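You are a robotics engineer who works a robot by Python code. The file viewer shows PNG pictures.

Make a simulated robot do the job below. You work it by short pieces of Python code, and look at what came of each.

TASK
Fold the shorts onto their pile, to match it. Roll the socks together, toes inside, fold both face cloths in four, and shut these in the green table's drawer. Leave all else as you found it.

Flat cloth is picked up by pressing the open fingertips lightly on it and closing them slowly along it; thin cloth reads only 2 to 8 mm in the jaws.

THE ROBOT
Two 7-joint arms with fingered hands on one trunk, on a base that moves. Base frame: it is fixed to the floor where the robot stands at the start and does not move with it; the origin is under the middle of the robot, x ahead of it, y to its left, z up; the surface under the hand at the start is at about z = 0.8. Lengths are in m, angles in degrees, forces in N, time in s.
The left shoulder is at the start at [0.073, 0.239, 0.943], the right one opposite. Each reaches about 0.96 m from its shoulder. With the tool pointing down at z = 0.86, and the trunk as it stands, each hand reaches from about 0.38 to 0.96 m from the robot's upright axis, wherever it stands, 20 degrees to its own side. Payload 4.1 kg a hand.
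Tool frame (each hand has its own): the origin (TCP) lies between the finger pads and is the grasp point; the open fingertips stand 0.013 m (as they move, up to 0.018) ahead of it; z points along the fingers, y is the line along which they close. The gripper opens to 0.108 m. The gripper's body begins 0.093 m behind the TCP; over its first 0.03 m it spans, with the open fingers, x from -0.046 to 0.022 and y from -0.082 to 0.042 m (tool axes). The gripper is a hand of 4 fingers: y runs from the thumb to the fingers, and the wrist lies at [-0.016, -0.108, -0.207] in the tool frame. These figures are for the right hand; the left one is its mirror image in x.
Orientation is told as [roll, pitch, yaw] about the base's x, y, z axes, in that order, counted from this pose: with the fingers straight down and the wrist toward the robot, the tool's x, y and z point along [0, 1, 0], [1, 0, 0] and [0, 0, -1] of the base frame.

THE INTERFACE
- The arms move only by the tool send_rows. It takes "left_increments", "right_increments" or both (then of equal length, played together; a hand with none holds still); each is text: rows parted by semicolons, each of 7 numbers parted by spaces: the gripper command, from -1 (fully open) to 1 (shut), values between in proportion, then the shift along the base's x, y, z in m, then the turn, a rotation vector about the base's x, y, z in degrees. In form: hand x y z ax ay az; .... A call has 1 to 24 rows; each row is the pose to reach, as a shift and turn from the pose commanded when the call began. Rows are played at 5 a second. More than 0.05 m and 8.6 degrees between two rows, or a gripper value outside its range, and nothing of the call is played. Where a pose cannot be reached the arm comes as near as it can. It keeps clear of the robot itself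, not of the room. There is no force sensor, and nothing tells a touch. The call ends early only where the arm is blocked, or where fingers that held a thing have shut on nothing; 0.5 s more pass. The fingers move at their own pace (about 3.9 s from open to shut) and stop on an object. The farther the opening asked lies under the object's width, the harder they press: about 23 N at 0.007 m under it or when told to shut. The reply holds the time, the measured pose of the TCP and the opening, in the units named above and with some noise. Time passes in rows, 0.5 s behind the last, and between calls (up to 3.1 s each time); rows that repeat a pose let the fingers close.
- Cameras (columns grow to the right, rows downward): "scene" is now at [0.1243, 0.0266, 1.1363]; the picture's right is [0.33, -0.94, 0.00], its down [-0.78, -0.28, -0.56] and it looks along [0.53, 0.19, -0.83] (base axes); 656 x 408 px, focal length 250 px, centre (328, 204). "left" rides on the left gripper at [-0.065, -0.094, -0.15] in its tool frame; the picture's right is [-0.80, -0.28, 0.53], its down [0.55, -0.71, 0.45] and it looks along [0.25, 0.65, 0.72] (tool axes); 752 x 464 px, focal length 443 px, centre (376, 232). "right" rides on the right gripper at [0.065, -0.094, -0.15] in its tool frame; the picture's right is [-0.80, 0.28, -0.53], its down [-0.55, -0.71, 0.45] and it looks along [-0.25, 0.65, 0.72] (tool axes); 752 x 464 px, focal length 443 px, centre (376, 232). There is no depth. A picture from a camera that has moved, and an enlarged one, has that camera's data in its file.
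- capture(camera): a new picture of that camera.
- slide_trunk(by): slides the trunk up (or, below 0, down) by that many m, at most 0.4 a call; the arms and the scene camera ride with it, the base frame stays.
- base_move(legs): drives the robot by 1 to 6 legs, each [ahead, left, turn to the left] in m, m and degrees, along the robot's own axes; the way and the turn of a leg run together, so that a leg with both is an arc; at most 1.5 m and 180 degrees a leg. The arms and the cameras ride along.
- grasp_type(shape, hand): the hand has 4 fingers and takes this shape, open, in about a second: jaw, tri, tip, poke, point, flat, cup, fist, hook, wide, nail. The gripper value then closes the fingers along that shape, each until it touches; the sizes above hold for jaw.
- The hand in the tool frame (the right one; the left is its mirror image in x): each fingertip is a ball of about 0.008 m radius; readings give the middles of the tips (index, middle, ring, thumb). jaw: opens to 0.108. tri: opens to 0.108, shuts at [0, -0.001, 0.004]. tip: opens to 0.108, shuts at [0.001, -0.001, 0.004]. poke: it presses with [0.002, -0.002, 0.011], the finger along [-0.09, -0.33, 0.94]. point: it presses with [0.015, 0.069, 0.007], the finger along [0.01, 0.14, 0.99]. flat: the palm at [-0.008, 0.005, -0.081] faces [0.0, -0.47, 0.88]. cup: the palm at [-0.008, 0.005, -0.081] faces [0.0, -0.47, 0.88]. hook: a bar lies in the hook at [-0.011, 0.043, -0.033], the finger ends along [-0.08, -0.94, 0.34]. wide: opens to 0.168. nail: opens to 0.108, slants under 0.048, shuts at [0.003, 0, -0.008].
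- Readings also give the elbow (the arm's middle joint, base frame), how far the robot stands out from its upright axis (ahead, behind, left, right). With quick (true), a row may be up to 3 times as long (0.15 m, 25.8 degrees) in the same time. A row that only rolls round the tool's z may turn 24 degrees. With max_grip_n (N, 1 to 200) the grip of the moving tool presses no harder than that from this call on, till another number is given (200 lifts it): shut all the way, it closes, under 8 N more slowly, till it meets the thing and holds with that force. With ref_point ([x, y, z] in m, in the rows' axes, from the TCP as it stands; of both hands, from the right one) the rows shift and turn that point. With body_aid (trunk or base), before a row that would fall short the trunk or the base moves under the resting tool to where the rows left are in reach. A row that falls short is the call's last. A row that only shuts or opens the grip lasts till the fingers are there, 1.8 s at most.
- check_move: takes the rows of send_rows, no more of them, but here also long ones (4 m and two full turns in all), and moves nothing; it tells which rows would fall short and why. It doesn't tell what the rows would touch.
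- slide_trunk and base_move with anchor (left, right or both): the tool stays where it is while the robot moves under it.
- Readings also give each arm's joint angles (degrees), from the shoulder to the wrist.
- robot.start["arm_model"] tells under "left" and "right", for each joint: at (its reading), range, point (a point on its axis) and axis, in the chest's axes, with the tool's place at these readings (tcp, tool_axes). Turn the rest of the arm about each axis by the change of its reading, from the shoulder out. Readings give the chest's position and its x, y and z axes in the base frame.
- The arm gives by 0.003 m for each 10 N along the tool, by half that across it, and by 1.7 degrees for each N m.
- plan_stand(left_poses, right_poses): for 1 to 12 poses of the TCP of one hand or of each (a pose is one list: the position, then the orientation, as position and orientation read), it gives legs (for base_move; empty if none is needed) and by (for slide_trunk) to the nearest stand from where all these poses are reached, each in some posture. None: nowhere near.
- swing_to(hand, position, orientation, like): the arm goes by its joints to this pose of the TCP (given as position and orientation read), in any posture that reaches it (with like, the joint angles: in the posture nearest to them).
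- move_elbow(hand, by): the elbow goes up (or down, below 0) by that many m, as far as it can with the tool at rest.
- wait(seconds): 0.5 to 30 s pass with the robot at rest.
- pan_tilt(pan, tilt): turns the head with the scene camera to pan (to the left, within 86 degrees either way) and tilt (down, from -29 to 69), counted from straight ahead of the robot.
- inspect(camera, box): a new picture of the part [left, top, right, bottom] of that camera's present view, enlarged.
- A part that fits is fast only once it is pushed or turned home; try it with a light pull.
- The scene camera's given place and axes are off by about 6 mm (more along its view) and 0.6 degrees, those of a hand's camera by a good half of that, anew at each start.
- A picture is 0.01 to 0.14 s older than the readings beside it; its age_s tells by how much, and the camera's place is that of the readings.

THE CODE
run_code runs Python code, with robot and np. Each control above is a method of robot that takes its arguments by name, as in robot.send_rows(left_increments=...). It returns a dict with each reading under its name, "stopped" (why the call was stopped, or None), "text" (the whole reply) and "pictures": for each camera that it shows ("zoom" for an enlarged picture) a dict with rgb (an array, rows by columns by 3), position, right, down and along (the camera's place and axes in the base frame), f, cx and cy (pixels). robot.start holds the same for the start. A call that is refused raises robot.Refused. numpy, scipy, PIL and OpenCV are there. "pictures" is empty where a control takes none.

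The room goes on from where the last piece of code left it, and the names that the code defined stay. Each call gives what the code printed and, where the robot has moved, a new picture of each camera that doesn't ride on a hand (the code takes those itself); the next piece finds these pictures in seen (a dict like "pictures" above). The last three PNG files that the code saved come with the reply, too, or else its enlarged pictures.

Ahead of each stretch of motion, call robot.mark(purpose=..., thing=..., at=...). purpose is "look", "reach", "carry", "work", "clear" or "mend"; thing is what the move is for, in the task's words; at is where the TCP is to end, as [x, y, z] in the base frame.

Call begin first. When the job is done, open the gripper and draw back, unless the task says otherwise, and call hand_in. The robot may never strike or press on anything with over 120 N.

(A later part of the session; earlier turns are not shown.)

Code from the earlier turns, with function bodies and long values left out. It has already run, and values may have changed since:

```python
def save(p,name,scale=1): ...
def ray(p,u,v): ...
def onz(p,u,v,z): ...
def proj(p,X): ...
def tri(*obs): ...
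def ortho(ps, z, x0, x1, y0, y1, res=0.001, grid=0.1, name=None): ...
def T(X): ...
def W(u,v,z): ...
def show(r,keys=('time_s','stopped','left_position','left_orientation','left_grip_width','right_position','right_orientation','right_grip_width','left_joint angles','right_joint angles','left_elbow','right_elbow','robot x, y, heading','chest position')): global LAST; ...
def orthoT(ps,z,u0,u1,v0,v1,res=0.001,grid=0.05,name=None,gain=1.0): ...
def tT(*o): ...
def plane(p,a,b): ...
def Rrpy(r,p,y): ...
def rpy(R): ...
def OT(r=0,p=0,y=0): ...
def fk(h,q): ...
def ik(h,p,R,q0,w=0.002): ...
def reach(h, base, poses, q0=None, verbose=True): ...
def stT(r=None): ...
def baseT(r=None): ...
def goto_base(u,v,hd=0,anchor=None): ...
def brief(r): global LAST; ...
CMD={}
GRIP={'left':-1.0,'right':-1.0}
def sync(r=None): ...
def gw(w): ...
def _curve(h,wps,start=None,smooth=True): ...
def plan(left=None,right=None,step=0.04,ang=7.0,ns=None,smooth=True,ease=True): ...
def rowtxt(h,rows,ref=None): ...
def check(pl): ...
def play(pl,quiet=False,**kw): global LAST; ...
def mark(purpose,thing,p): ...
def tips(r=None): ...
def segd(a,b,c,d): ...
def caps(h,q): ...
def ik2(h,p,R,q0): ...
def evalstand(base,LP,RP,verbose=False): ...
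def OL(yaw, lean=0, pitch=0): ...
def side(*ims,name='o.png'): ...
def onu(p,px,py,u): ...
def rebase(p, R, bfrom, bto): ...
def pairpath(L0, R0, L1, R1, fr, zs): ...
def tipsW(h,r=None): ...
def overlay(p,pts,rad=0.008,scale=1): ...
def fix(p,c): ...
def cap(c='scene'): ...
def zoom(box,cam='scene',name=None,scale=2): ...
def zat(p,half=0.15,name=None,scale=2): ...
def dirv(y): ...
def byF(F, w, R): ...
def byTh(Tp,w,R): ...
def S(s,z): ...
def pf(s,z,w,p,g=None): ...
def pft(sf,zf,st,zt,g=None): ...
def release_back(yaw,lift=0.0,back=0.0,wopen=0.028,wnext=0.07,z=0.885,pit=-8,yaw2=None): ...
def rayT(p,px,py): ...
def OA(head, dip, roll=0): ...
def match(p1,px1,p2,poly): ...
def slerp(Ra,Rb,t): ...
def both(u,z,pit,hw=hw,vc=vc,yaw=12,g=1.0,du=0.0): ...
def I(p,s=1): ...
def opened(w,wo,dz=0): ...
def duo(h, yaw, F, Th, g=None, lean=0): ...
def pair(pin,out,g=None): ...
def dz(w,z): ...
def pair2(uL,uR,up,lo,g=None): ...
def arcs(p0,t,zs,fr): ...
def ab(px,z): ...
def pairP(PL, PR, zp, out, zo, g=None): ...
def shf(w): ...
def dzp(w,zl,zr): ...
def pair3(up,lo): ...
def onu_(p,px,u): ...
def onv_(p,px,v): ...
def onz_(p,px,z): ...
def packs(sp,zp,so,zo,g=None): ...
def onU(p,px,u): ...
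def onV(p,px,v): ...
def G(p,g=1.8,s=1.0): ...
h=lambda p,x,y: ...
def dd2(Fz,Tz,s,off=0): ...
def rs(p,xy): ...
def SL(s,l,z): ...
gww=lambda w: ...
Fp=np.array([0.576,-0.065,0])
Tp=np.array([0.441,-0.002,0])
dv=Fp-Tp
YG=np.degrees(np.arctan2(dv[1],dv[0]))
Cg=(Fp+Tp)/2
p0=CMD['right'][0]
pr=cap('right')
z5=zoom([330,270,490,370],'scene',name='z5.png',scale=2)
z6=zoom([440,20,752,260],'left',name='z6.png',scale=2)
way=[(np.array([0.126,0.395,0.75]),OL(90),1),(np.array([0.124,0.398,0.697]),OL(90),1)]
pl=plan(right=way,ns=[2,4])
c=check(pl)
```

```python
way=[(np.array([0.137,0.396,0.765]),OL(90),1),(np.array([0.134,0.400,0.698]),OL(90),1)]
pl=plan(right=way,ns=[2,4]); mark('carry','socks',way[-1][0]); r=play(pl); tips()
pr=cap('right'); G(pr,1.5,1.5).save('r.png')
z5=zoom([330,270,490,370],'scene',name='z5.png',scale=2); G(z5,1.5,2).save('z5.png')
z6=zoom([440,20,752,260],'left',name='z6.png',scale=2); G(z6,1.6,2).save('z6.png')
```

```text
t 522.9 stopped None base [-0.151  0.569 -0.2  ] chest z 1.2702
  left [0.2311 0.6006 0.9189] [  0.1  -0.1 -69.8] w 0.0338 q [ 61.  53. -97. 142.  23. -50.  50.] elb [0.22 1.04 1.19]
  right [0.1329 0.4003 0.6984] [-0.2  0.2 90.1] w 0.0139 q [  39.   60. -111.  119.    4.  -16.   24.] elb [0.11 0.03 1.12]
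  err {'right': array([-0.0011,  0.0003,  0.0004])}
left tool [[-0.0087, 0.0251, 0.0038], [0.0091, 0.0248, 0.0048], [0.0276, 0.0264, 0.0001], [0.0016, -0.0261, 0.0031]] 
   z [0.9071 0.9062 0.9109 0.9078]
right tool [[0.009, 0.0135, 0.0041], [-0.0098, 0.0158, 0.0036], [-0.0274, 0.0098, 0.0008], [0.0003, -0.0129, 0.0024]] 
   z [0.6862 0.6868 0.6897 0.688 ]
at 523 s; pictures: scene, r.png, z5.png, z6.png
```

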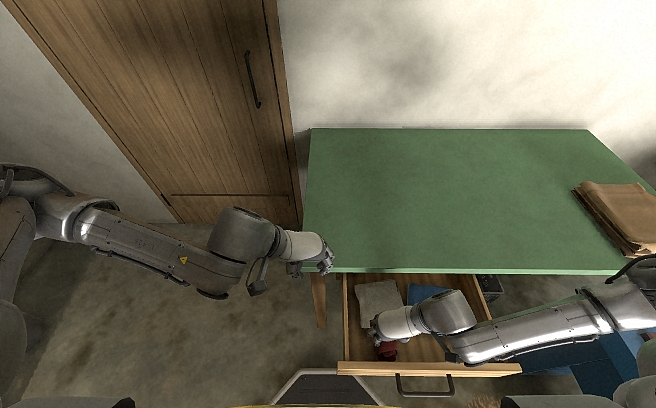

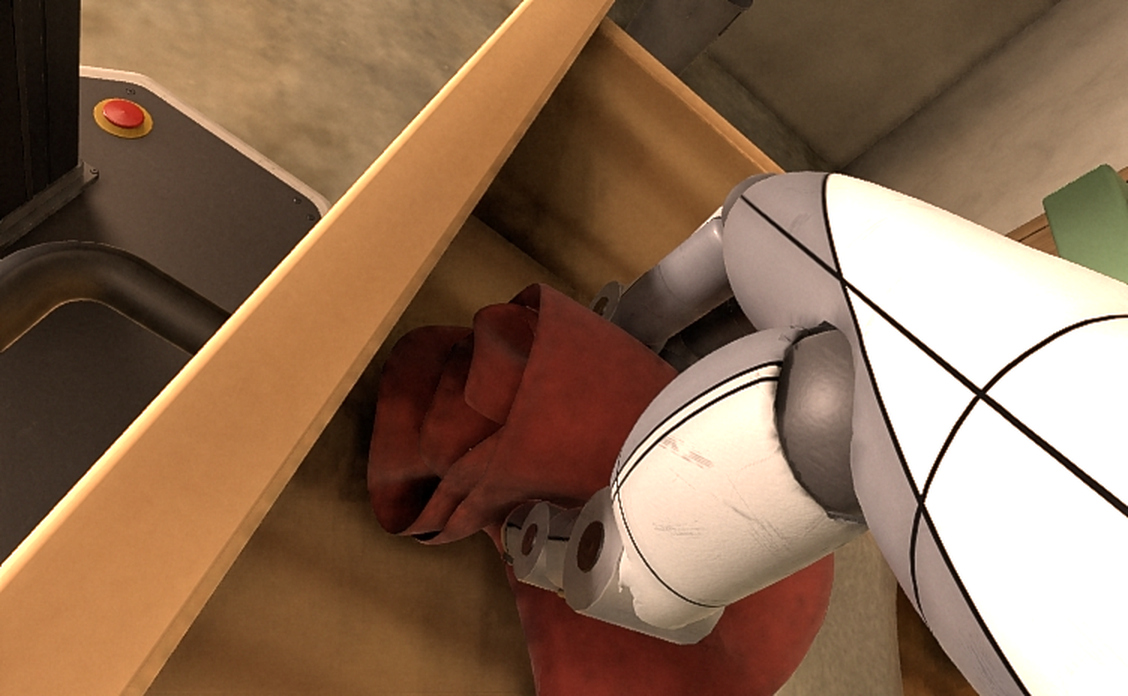

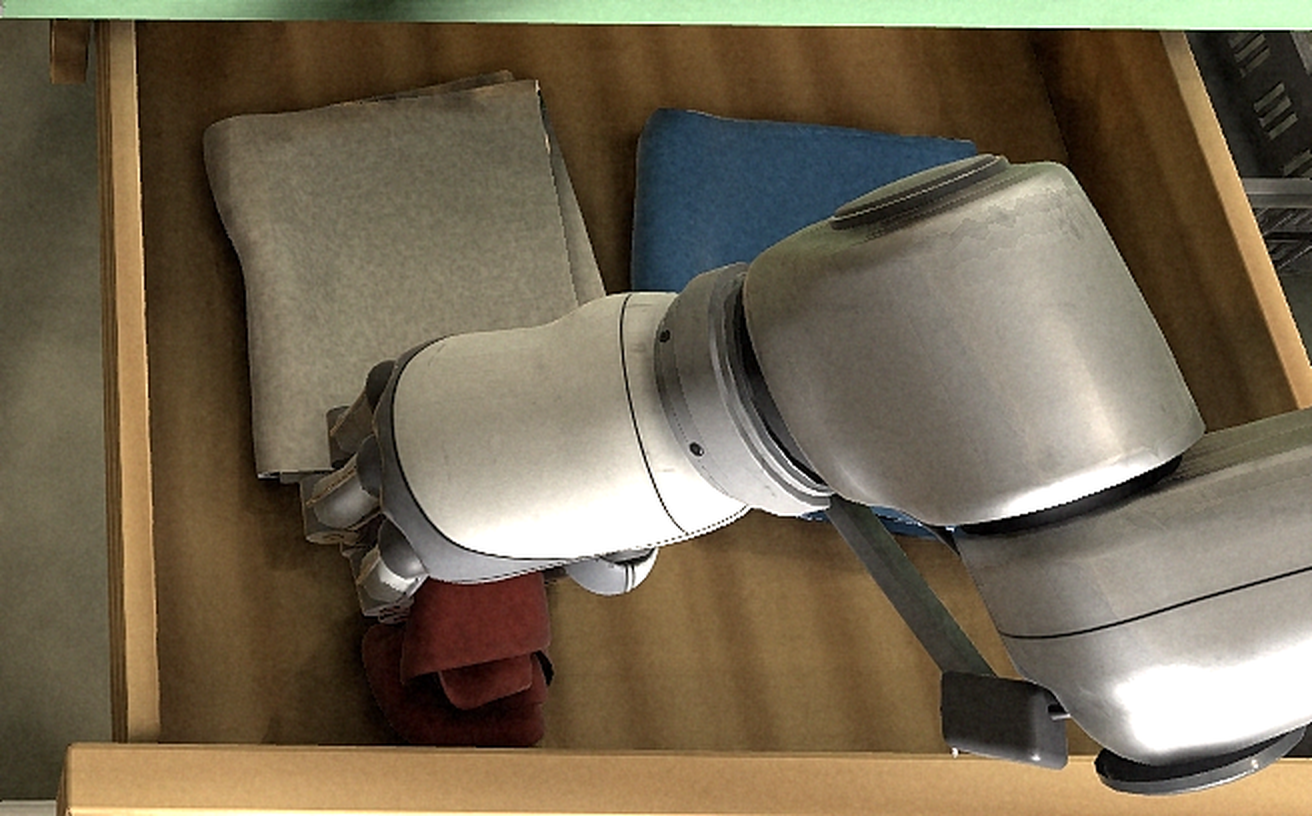

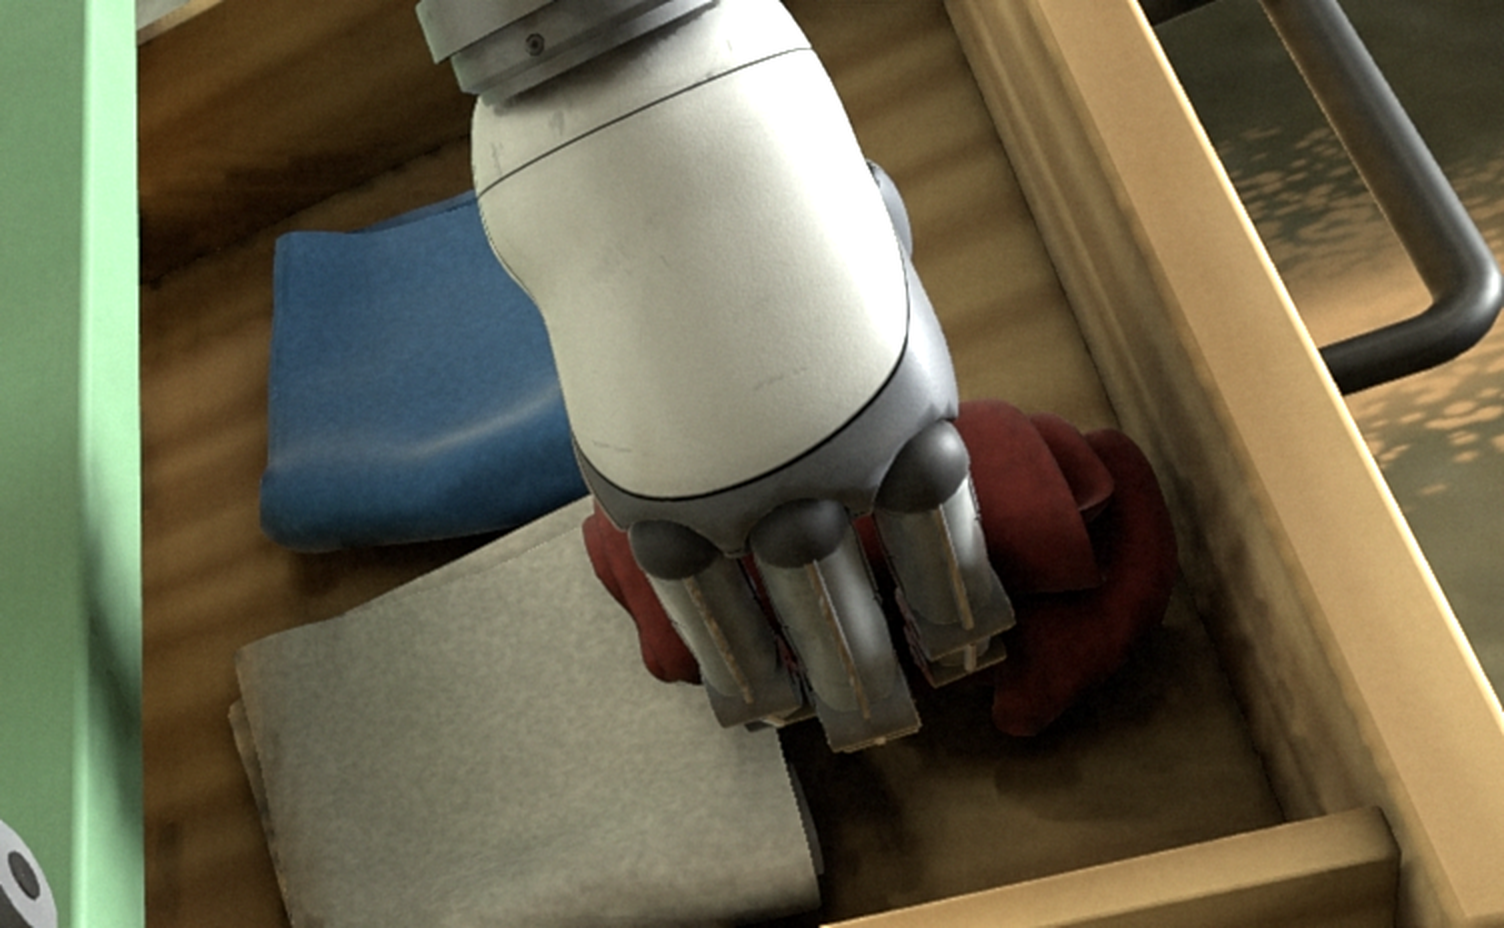

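```python
way=[(np.array([0.133,0.400,0.695]),OL(90),gww(0.03)),(np.array([0.133,0.402,0.695]),OL(90),gww(0.10)),(np.array([0.133,0.402,0.705]),OL(90),gww(0.118))]
GRIP['right']=gww(0.010)
pl=plan(right=way,ns=[3,8,2],smooth=False); mark('clear','socks',way[-1][0]); r=play(pl); tips()
pr=cap('right'); G(pr,1.5,1.5).save('r.png')
z5=zoom([330,270,490,370],'scene',name='z5.png',scale=2); G(z5,1.5,2).save('z5.png')
z6=zoom([440,20,752,260],'left',name='z6.png',scale=2); G(z6,1.6,2).save('z6.png')
```

```text
t 528.5 stopped None base [-0.151  0.569 -0.2  ] chest z 1.2701
  left [0.2311 0.6007 0.9189] [  0.1  -0.1 -69.8] w 0.0338 q [ 61.  53. -97. 142.  23. -50.  50.] elb [0.22 1.04 1.19]
  right [0.1326 0.4024 0.7061] [-0.2  0.2 90.1] w 0.1178 q [  40.   61. -111.  120.    4.  -17.   24.] elb [0.11 0.03 1.12]
  err {'right': array([-0.0004,  0.0004,  0.0011])}
left tool [[-0.0087, 0.0251, 0.0038], [0.0091, 0.0248, 0.0048], [0.0276, 0.0264, 0.0001], [0.0016, -0.0261, 0.0031]] 
   z [0.9071 0.9062 0.9109 0.9078]
right tool [[0.0095, 0.0647, 0.0013], [-0.0089, 0.0664, 0.0018], [-0.0279, 0.0673, -0.0019], [-0.0072, -0.0662, -0.0007]] 
   z [0.6965 0.6961 0.6999 0.6991]
at 529 s; pictures: scene, r.png, z5.png, z6.png
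```

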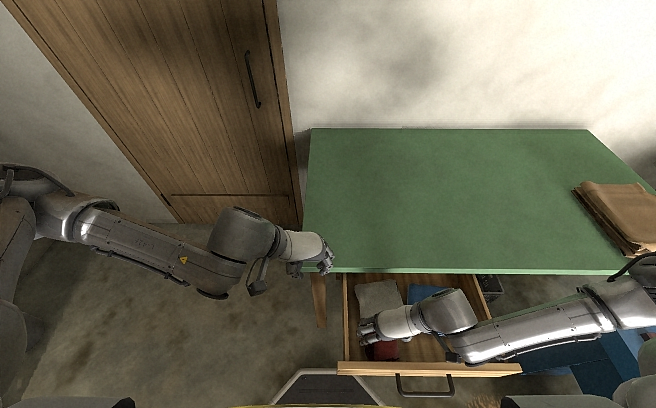

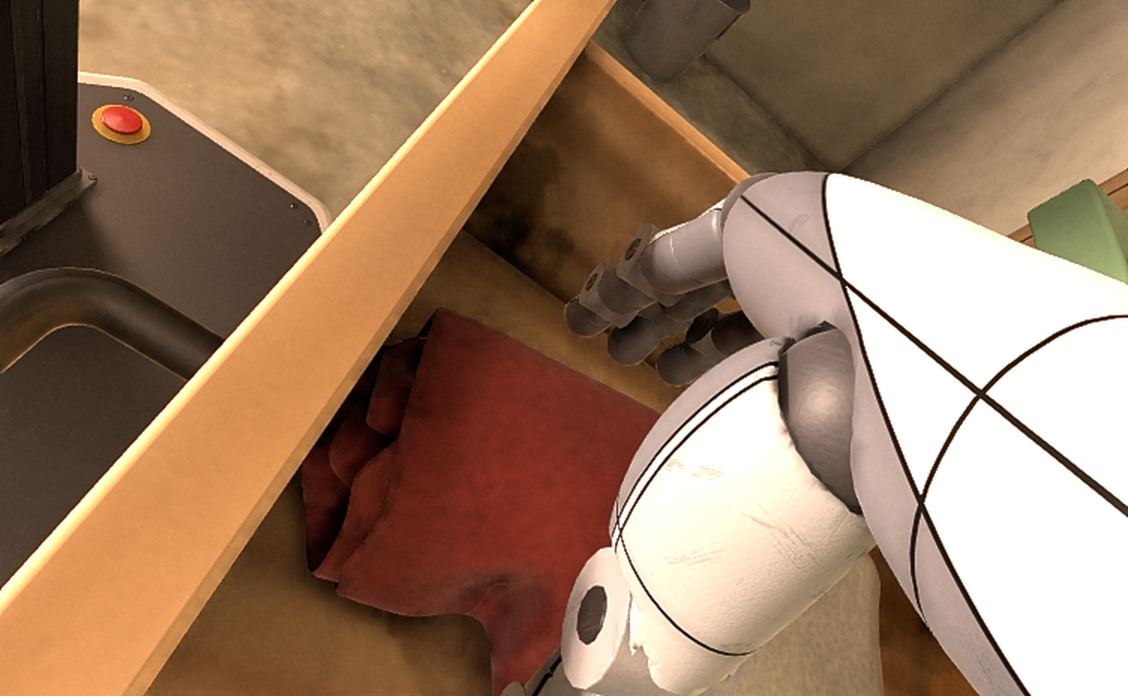

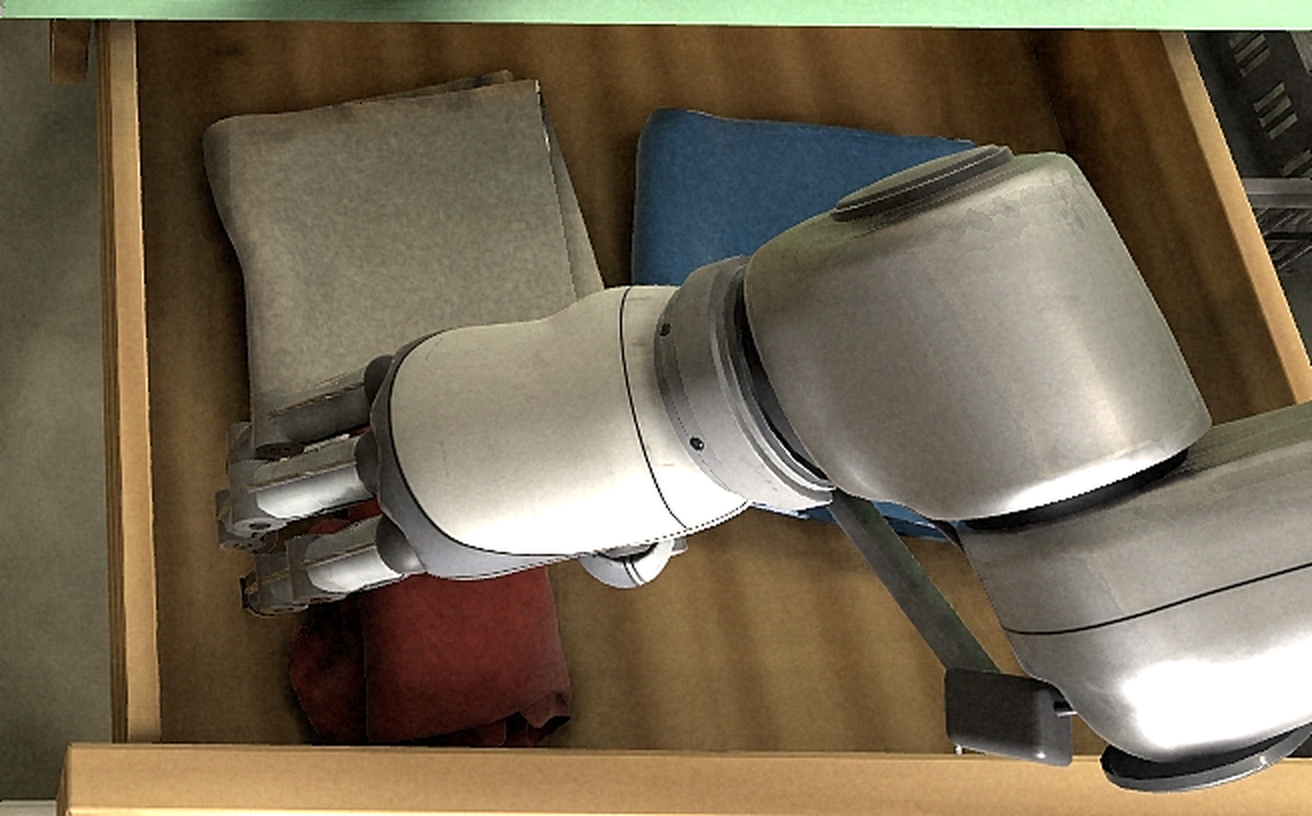

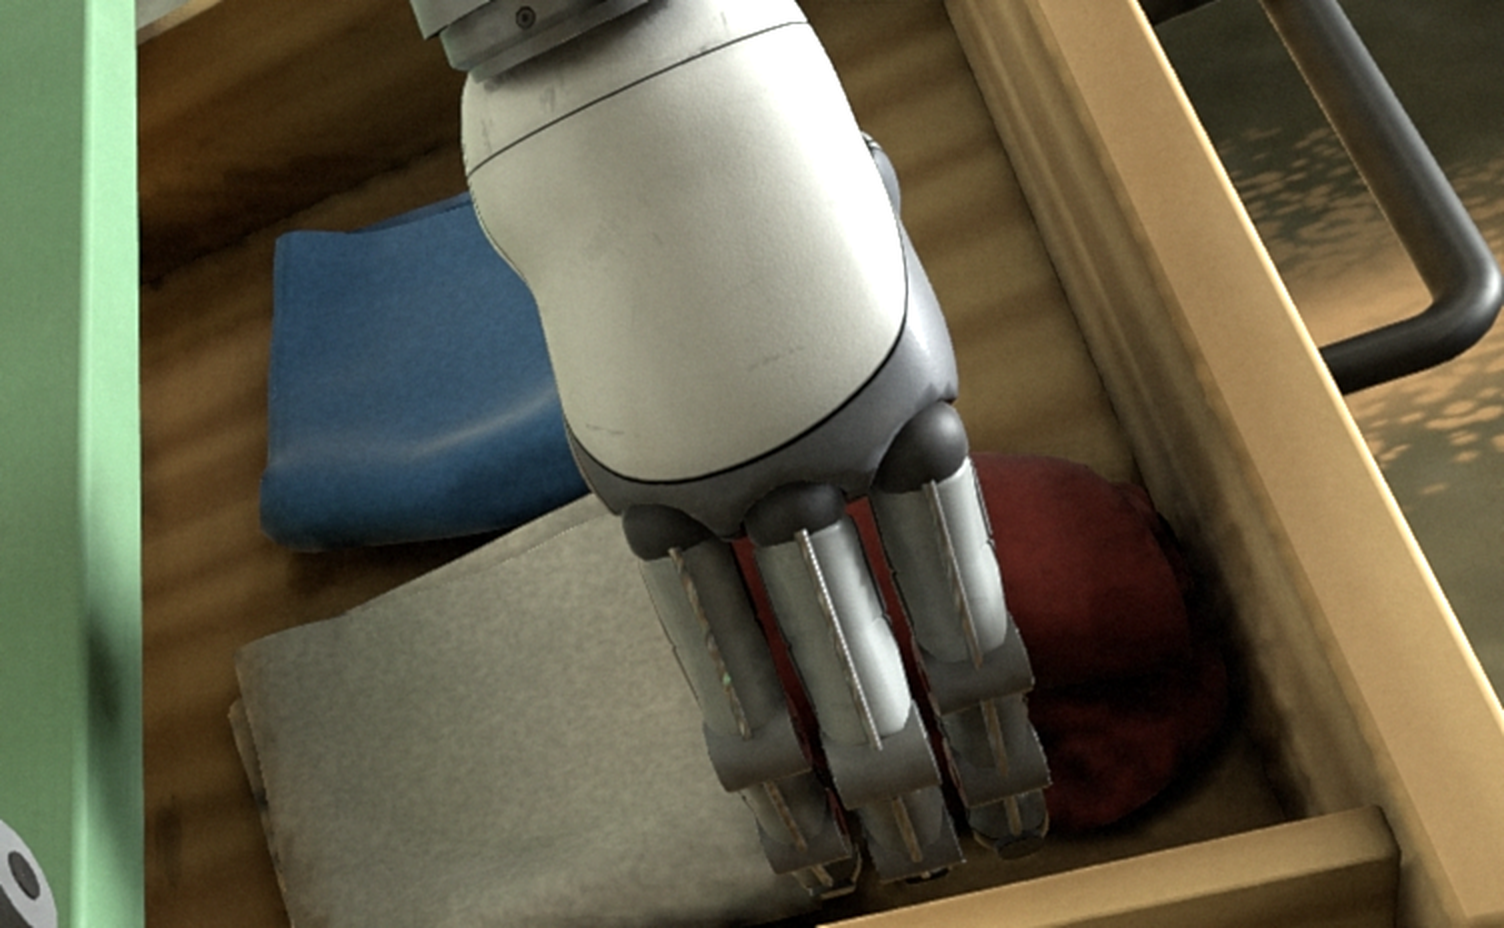

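```python
def closeway(yaw,pit,v,z):
    R=OL(yaw,0,pit)
    return [(np.array([0.133,0.400,0.775]),OL(90),gww(0.118)),
            (np.array([0.105,0.355,0.835]),OL(75,0,-8),gww(0.09)),
            (np.array([0.005,v,0.82]),OL((yaw+75)/2-8,0,pit*0.7),gww(0.04)),
            (np.array([-0.005,v,z+0.02]),R,gww(0.015)),
            (np.array([0.015,v,z]),R,gww(0.01)),
            (np.array([0.285,v-0.002,z]),R,gww(0.01))]
for yaw,pit,v,z in ((0,-45,0.32,0.738),(25,-45,0.32,0.738),(35,-50,0.32,0.738),(25,-45,0.20,0.73),(10,-40,0.20,0.73)):
    w=closeway(yaw,pit,v,z); print('---',yaw,pit,v)
    c=check(plan(right=w,step=0.048,ang=8.3)); 
    reach('right',(-0.151,0.569,-0.2,1.27),[(p,R) for p,R,g in w[1:]],None)
```

```text
--- 0 -45 0.32
check (24 rows): every row is in reach
right fingertips at the last pose, as now bent (base frame): [[0.407, 0.228, 0.784], [0.403, 0.21, 0.784], [0.396, 0.193, 0.787], [0.311, 0.237, 0.693]]
right [0.1  0.36 0.84] [ 0. -8. 75.] err 0.000 0.0 [ 19.  84. -91. 139.  -7. -13.  34.] elbow [-0.01 -0.05  1.21]
right [0.   0.32 0.82] [  0. -32.  29.] err 0.000 0.0 [   3.   76. -107.  119. -101.  -68.  131.] elbow [-0.08 -0.04  1.15]
right [-0.    0.32  0.76] [  0. -45.   0.] err 0.000 0.0 [-13.  53. -95.  98. -97. -96. 134.] elbow [-0.16  0.04  1.02]
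right [0.02 0.32 0.74] [  0. -45.   0.] err 0.000 0.0 [-12.  52. -94.  95. -95. -94. 136.] elbow [-0.15  0.05  1.01]
right [0.28 0.32 0.74] [  0. -45.   0.] err 0.000 0.0 [ 10.  51. -84.  95. -75. -73. 134.] elbow [-0.01  0.05  1.01]
--- 25 -45 0.32
check (21 rows): every row is in reach
right fingertips at the last pose, as now bent (base frame): [[0.404, 0.249, 0.784], [0.408, 0.231, 0.784], [0.409, 0.212, 0.787], [0.313, 0.216, 0.693]]
right [0.1  0.36 0.84] [ 0. -8. 75.] err 0.000 0.0 [ 19.  84. -91. 139.  -7. -13.  34.] elbow [-0.01 -0.05  1.21]
right [0.   0.32 0.82] [  0. -32.  42.] err 0.000 0.0 [-60.  54. -28. 128.  -1.  18.   5.] elbow [-0.36  0.07  1.17]
right [-0.    0.32  0.76] [  0. -45.  25.] err 0.000 0.0 [-58.  34. -29. 108.   5.  40.  -4.] elbow [-0.4   0.17  1.1 ]
right [0.02 0.32 0.74] [  0. -45.  25.] err 0.000 0.0 [-54.  33. -29. 106.   6.  39.  -4.] elbow [-0.38  0.17  1.08]
right [0.28 0.32 0.74] [  0. -45.  25.] err 0.000 0.0 [-24.  30. -26. 103.  11.  14.   5.] elbow [-0.21  0.16  0.95]
--- 35 -50 0.32
check (20 rows): every row is in reach
right fingertips at the last pose, as now bent (base frame): [[0.396, 0.255, 0.788], [0.403, 0.238, 0.788], [0.407, 0.219, 0.791], [0.321, 0.21, 0.689]]
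right [0.1  0.36 0.84] [ 0. -8. 75.] err 0.000 0.0 [ 19.  84. -91. 139.  -7. -13.  34.] elbow [-0.01 -0.05  1.21]
right [0.   0.32 0.82] [  0. -35.  47.] err 0.000 0.0 [-56.  60. -32. 126.   5.  25.   1.] elbow [-0.33  0.04  1.17]
right [-0.    0.32  0.76] [  0. -50.  35.] err 0.000 0.0 [-51.  44. -37. 104.   8.  49.  -6.] elbow [-0.35  0.11  1.09]
right [0.02 0.32 0.74] [  0. -50.  35.] err 0.000 0.0 [-47.  43. -37. 101.   9.  49.  -5.] elbow [-0.34  0.11  1.07]
right [0.28 0.32 0.74] [  0. -50.  35.] err 0.000 0.0 [-17.  40. -36.  96.  16.  28.   7.] elbow [-0.17  0.1   0.97]
--- 25 -45 0.2
check (21 rows): every row is in reach
right fingertips at the last pose, as now bent (base frame): [[0.372, 0.133, 0.776], [0.376, 0.115, 0.776], [0.377, 0.096, 0.779], [0.282, 0.1, 0.685]]
right [0.1  0.36 0.84] [ 0. -8. 75.] err 0.000 0.0 [ 19.  84. -91. 139.  -7. -13.  34.] elbow [-0.01 -0.05  1.21]
right [0.   0.2  0.82] [  0. -32.  42.] err 0.000 0.0 [-62.  68. -22. 118.  14.  35.   4.] elbow [-0.31  0.01  1.23]
right [-0.    0.2   0.75] [  0. -45.  25.] err 0.000 0.0 [-54.  48. -28. 100.  18.  52.  -2.] elbow [-0.35  0.09  1.12]
right [0.02 0.2  0.73] [  0. -45.  25.] err 0.000 0.0 [-50.  47. -29.  97.  18.  51.  -1.] elbow [-0.34  0.09  1.1 ]
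right [0.28 0.2  0.73] [  0. -45.  25.] err 0.000 0.0 [-21.  45. -28.  94.  23.  27.   7.] elbow [-0.18  0.07  1.  ]
--- 10 -40 0.2
check (22 rows): every row is in reach
right fingertips at the last pose, as now bent (base frame): [[0.379, 0.12, 0.772], [0.378, 0.102, 0.771], [0.374, 0.083, 0.775], [0.275, 0.113, 0.689]]
right [0.1  0.36 0.84] [ 0. -8. 75.] err 0.000 0.0 [ 19.  84. -91. 139.  -7. -13.  34.] elbow [-0.01 -0.05  1.21]
right [0.   0.2  0.82] [  0. -28.  35.] err 0.000 0.0 [-63.  33.   7. 111. -48.  44.  60.] elbow [-0.41  0.18  1.12]
right [-0.    0.2   0.75] [  0. -40.  10.] err 0.000 0.0 [-59.   7.  10.  97. -38.  49.  42.] elbow [-0.4   0.33  1.05]
right [0.02 0.2  0.73] [  0. -40.  10.] err 0.000 0.0 [-55.   7.   9.  94. -38.  48.  41.] elbow [-0.39  0.32  1.03]
right [0.28 0.2  0.73] [  0. -40.  10.] err 0.000 0.0 [-26.  16.   0.  91. -44.  21.  55.] elbow [-0.23  0.23  0.93]
at 529 s; pictures: scene
```

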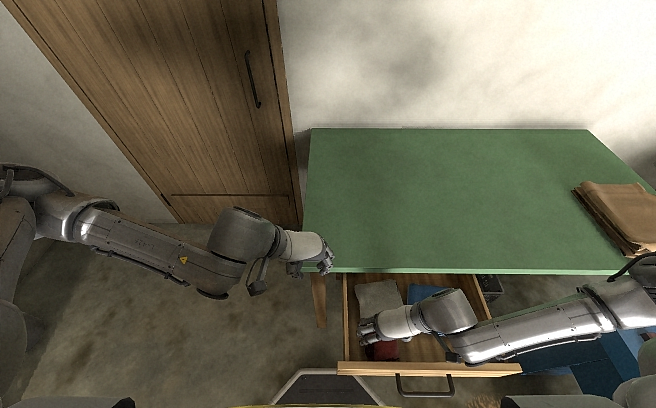

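```python
way=[(np.array([0.133,0.400,0.775]),OL(90),gww(0.118)),
     (np.array([0.105,0.36,0.832]),OL(78,0,-6),gww(0.09)),
     (np.array([0.02,0.315,0.835]),OL(50,0,-26),gww(0.05))]
pl=plan(right=way,ns=[3,3,5]); c=check(pl)
if 'every row' in c['text']:
    mark('clear','socks',way[-1][0]); r=play(pl)
pr=cap('right'); G(pr,1.5,1.5).save('r.png')
z5=zoom([335,270,485,368],'scene',name='z5.png',scale=2); G(z5,1.7,2).save('z5.png')
z6=zoom([520,60,720,220],'left',name='z6.png',scale=2); G(z6,2.0,2).save('z6.png')
```

```text
check (11 rows): every row is in reach
right fingertips at the last pose, as now bent (base frame): [[0.146, 0.34, 0.864], [0.157, 0.326, 0.863], [0.167, 0.31, 0.867], [0.058, 0.258, 0.808]]
t 531.4 stopped None base [-0.151  0.569 -0.2  ] chest z 1.2709
  left [0.2321 0.6001 0.9184] [  0.1   0.  -69.8] w 0.0338 q [ 61.  53. -97. 142.  24. -50.  50.] elb [0.22 1.04 1.19]
  right [0.0207 0.315  0.836 ] [  0.2 -25.7  50.1] w 0.0515 q [-57.  58. -23. 127. -30.  17.  39.] elb [-0.33  0.05  1.17]
  err {'right': array([0.0007, 0.    , 0.001 ])}
at 531 s; pictures: scene, r.png, z5.png, z6.png
```

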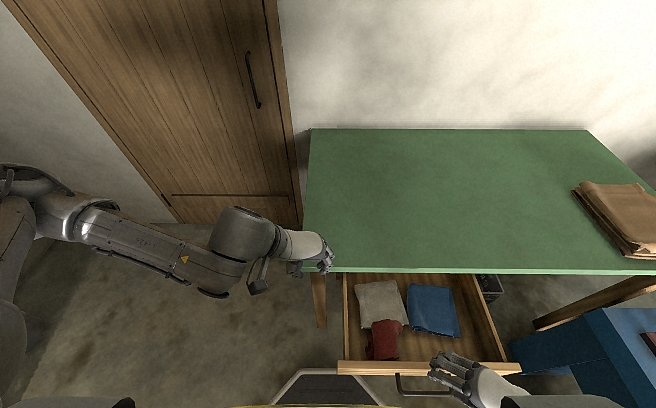

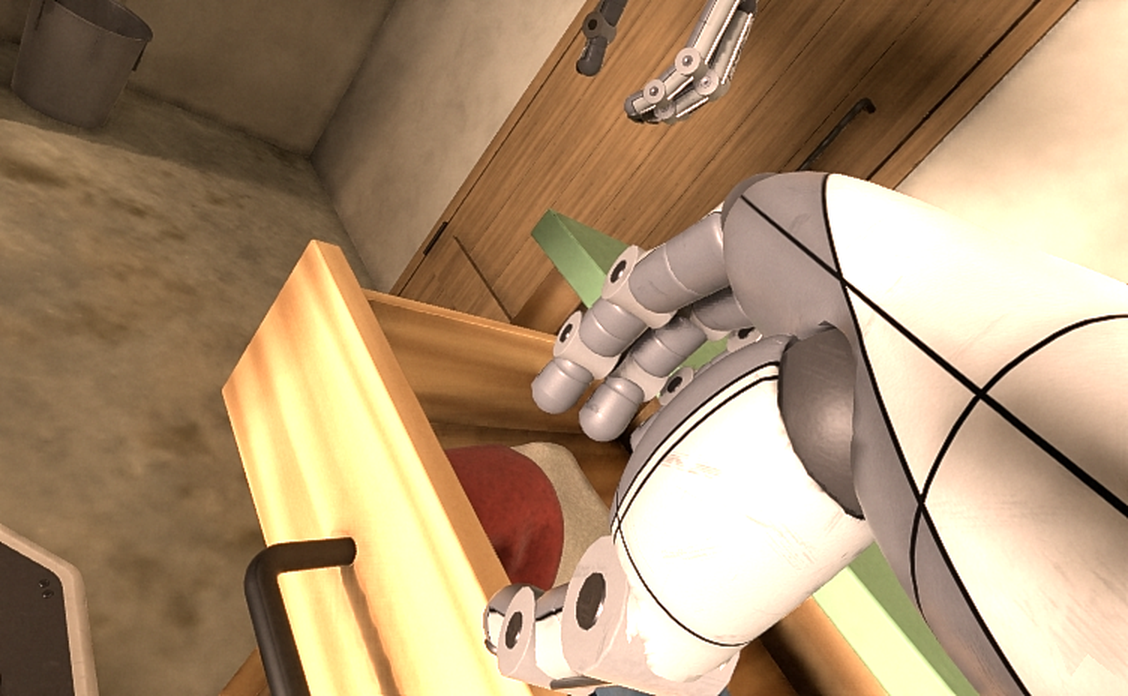

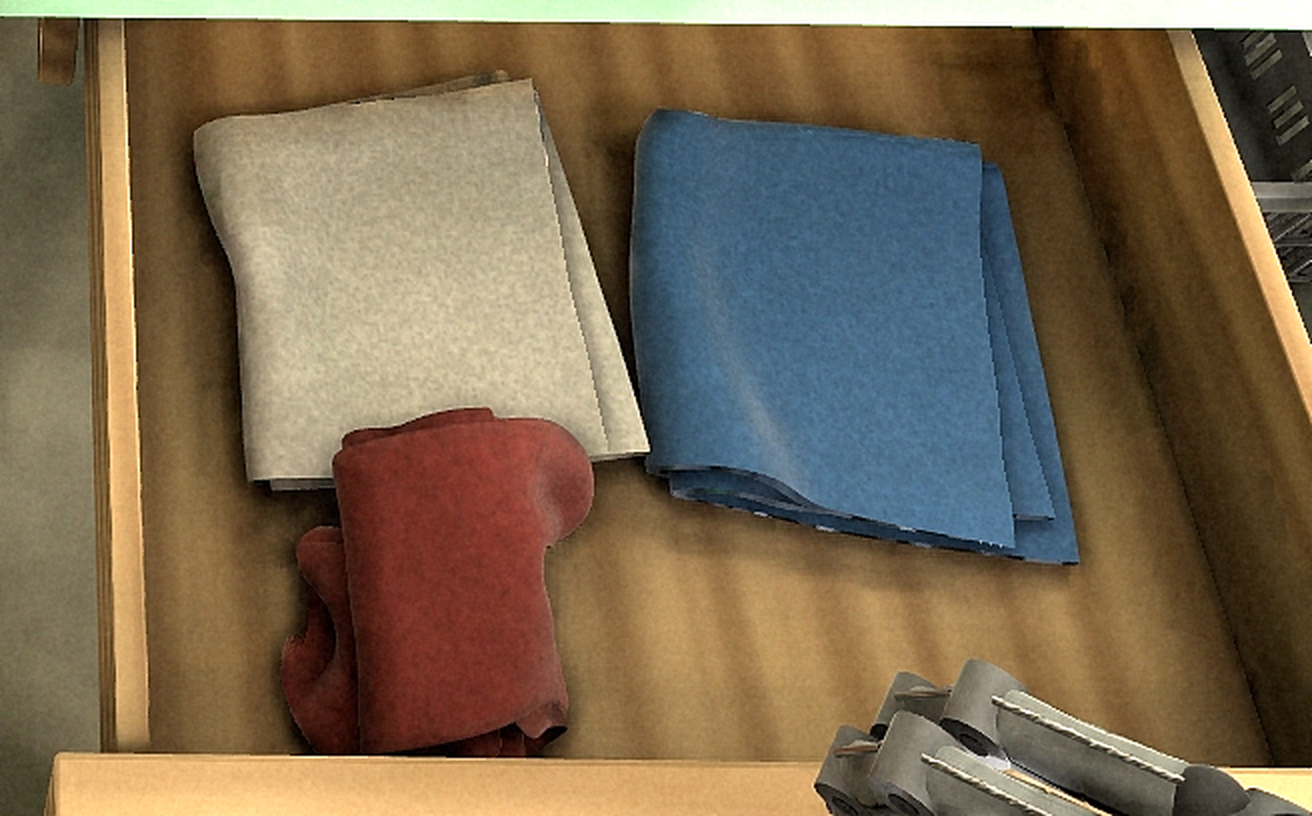

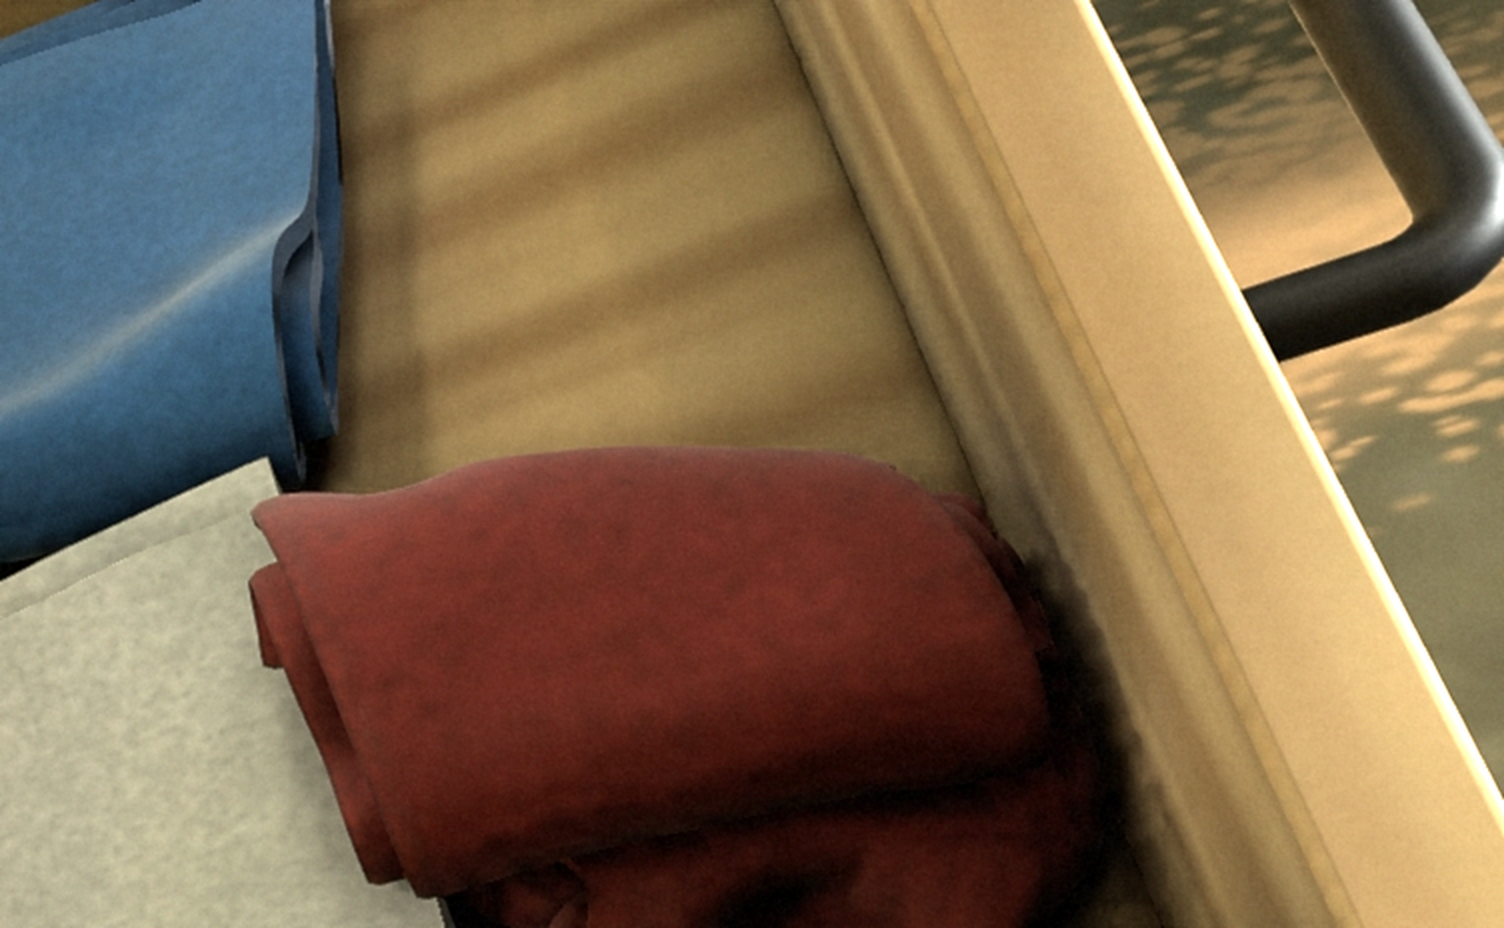

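```python
def rvz(p,xy,s=2):
    a=onz_(p,(xy[0]*2/s,xy[1]*2/s),0.68); b=onz_(p,(xy[0]*2/s,xy[1]*2/s),0.76); return a,b
print('left top',rvz(z6,(650,447))); print('right top',rvz(pr,(490,445),1.5)); print('scene L',rvz(z5,(348,600))); print('scene R',rvz(z5,(546,590)))
z3=zoom([425,318,470,346],'scene',name='z3.png',scale=2); G(z3,2.2,2).save('z3.png')
z4=zoom([480,30,560,130],'left',name='z4.png',scale=2); G(z4,2.2,2).save('z4.png')
z7=zoom([355,312,420,366],'scene',name='z7.png',scale=2); G(z7,2.8,2).save('z7.png')
```

```text
left top (array([0.1162, 0.3475, 0.68  ]), array([0.12  , 0.4119, 0.76  ]))
right top (array([0.2119, 0.4707, 0.68  ]), array([0.1054, 0.3983, 0.76  ]))
scene L (array([0.1334, 0.4362, 0.68  ]), array([0.1179, 0.4493, 0.76  ]))
scene R (array([0.1363, 0.3686, 0.68  ]), array([0.1206, 0.3885, 0.76  ]))
at 531 s; pictures: z3.png, z4.png, z7.png
```

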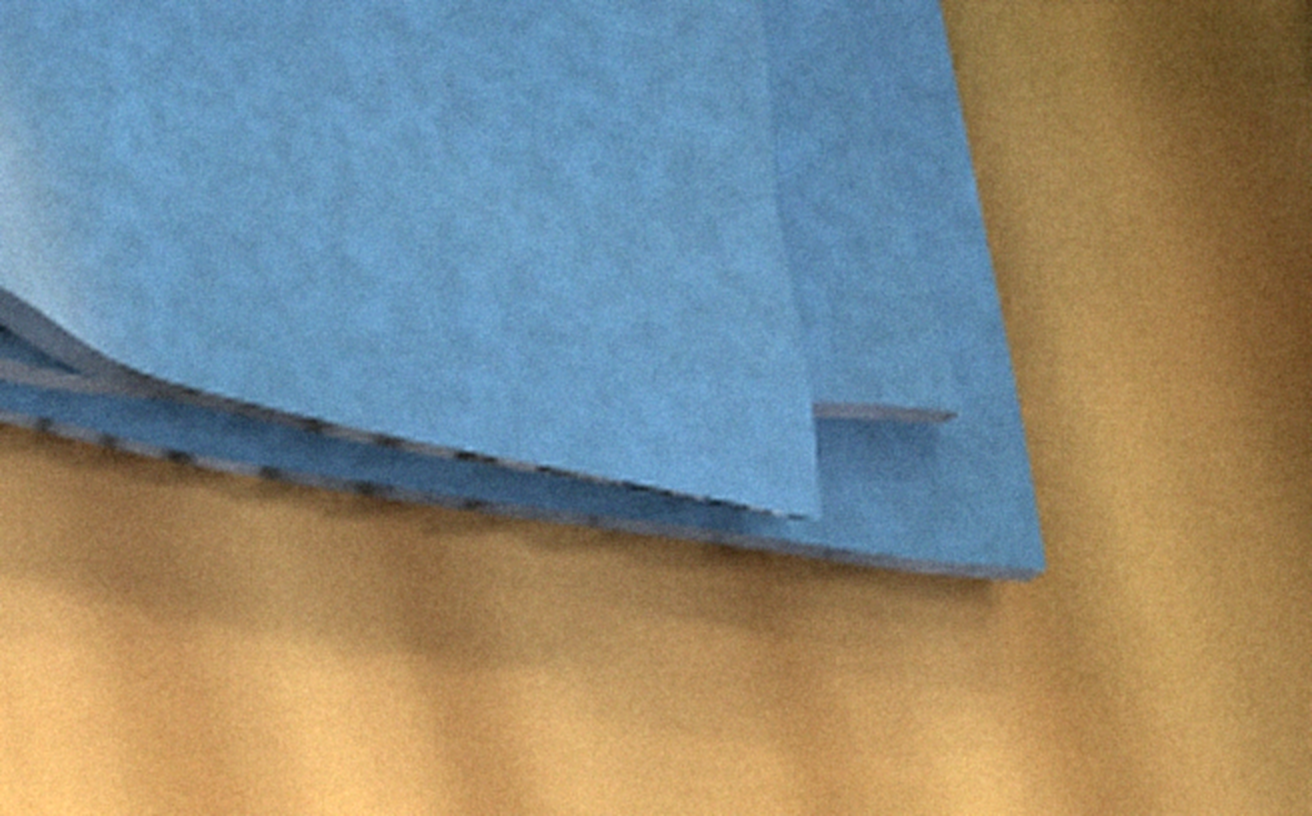

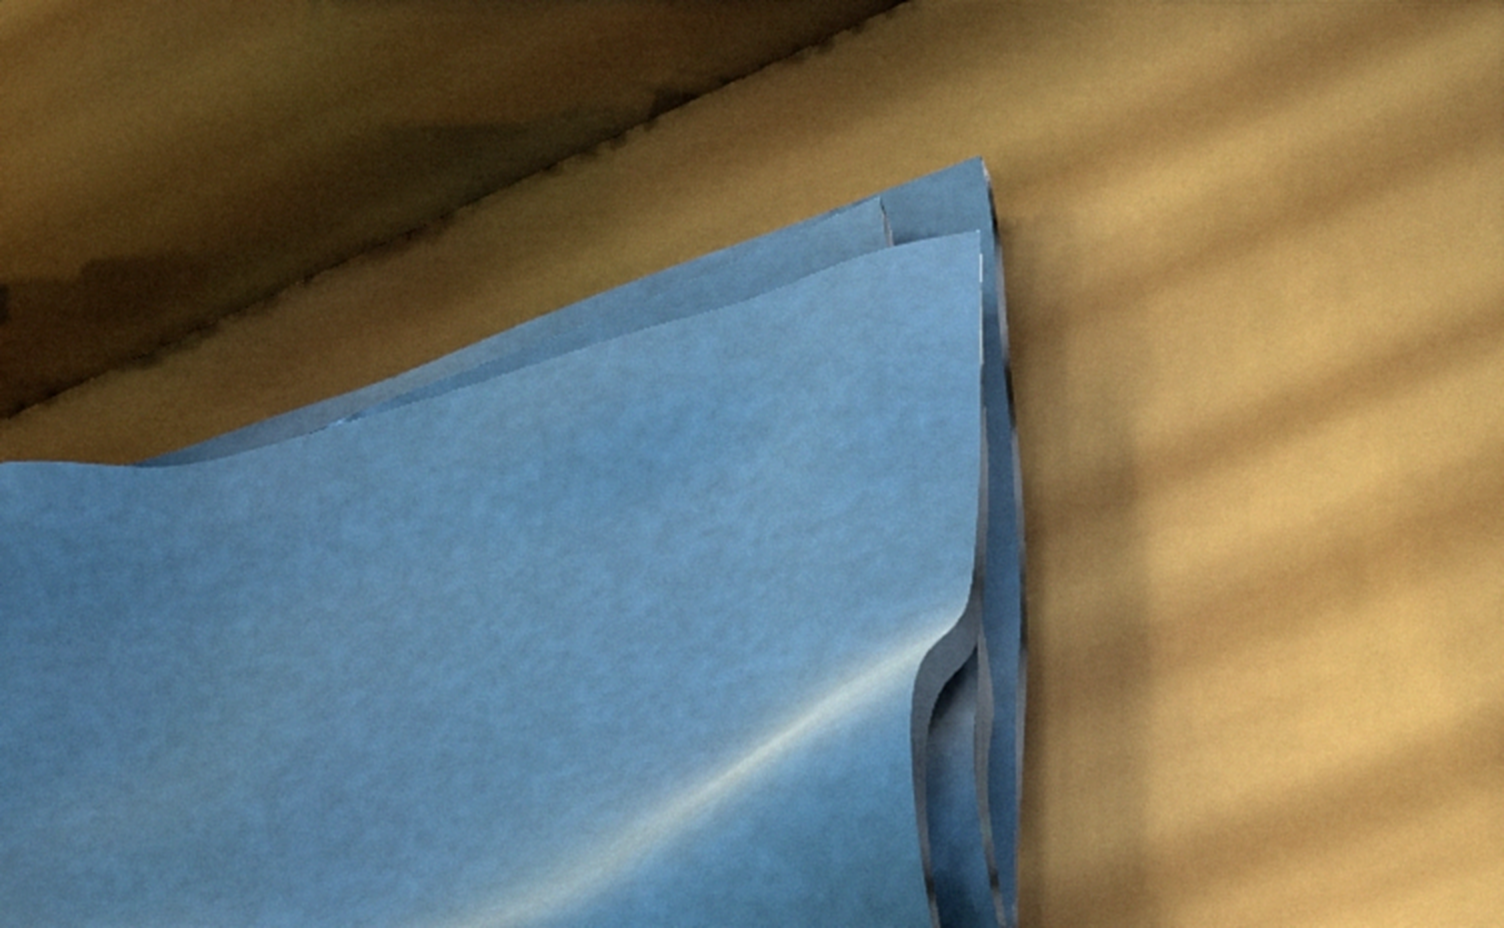

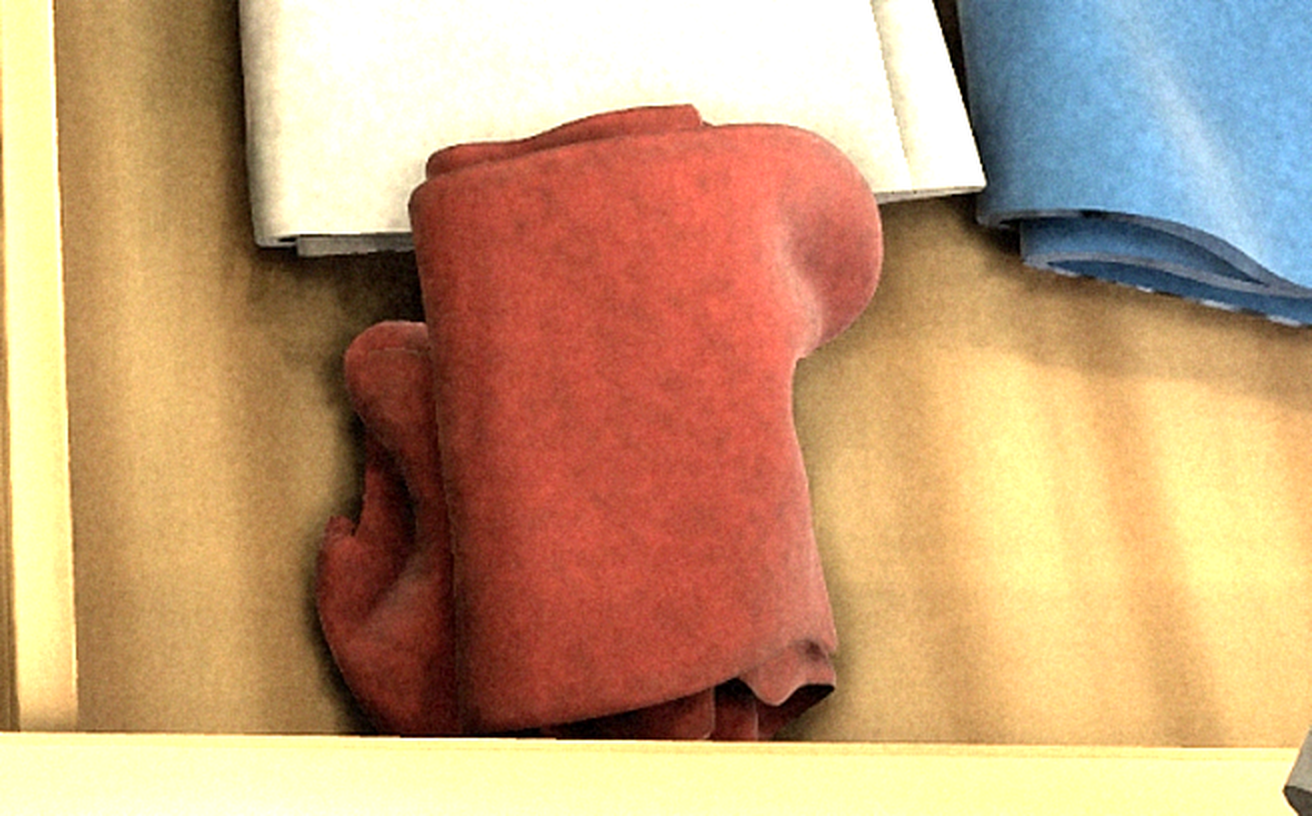

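```python
RP_=OL(15,0,-45); gP=gww(0.014)
way=[(np.array([-0.018,0.245,0.80]),OL(30,0,-38),gww(0.025)),
     (np.array([-0.015,0.198,0.72]),RP_,gP),
     (np.array([0.008,0.195,0.70]),RP_,gP)]
pl=plan(right=way,ns=[3,3,2]); 
way2=[(np.array([0.03,0.195,0.70]),RP_,gP),(np.array([0.235,0.1935,0.70]),RP_,gP),(np.array([0.255,0.193,0.70]),RP_,gP)]
pl2=plan(right=way+way2,ns=[3,3,2,2,8,2]); c=check(pl2); print(len(pl2['right']))
if 'every row' in c['text']:
    mark('work','drawer',way2[-1][0]); r=play(pl2); tips()
z5=zoom([320,235,500,345],'scene',name='z5.png',scale=2); G(z5,1.3,2).save('z5.png')
pr=cap('right'); G(pr,1.2,1.5).save('r.png'); pl_=cap('left'); G(pl_,1.2,1.5).save('l.png')
```

```text
check (21 rows): every row is in reach
right fingertips at the last pose, as now bent (base frame): [[0.321, 0.128, 0.72], [0.323, 0.109, 0.722], [0.321, 0.092, 0.725], [0.275, 0.116, 0.675]]
21
t 536.1 stopped None base [-0.151  0.569 -0.2  ] chest z 1.2709
  left [0.2309 0.6005 0.919 ] [  0.1   0.  -69.8] w 0.0338 q [ 61.  53. -97. 142.  23. -50.  50.] elb [0.22 1.04 1.19]
  right [0.2529 0.1935 0.7004] [ -0.3 -45.   14.9] w 0.0158 q [-27.  25. -11.  87.  -8.  28.  24.] elb [-0.24  0.18  0.95]
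  err {'right': array([-0.0021,  0.0005,  0.0004])}
left tool [[-0.0087, 0.0251, 0.0038], [0.0091, 0.0248, 0.0048], [0.0276, 0.0264, 0.0001], [0.0016, -0.0261, 0.0031]] 
   z [0.9072 0.9062 0.9109 0.9079]
right tool [[0.0096, 0.0149, 0.0043], [-0.0089, 0.0155, 0.0037], [-0.0288, 0.017, 0.0009], [0.0, -0.0154, 0.0035]] 
   z [0.6999 0.7008 0.7039 0.679 ]
at 536 s; pictures: scene, z5.png, r.png, l.png
```

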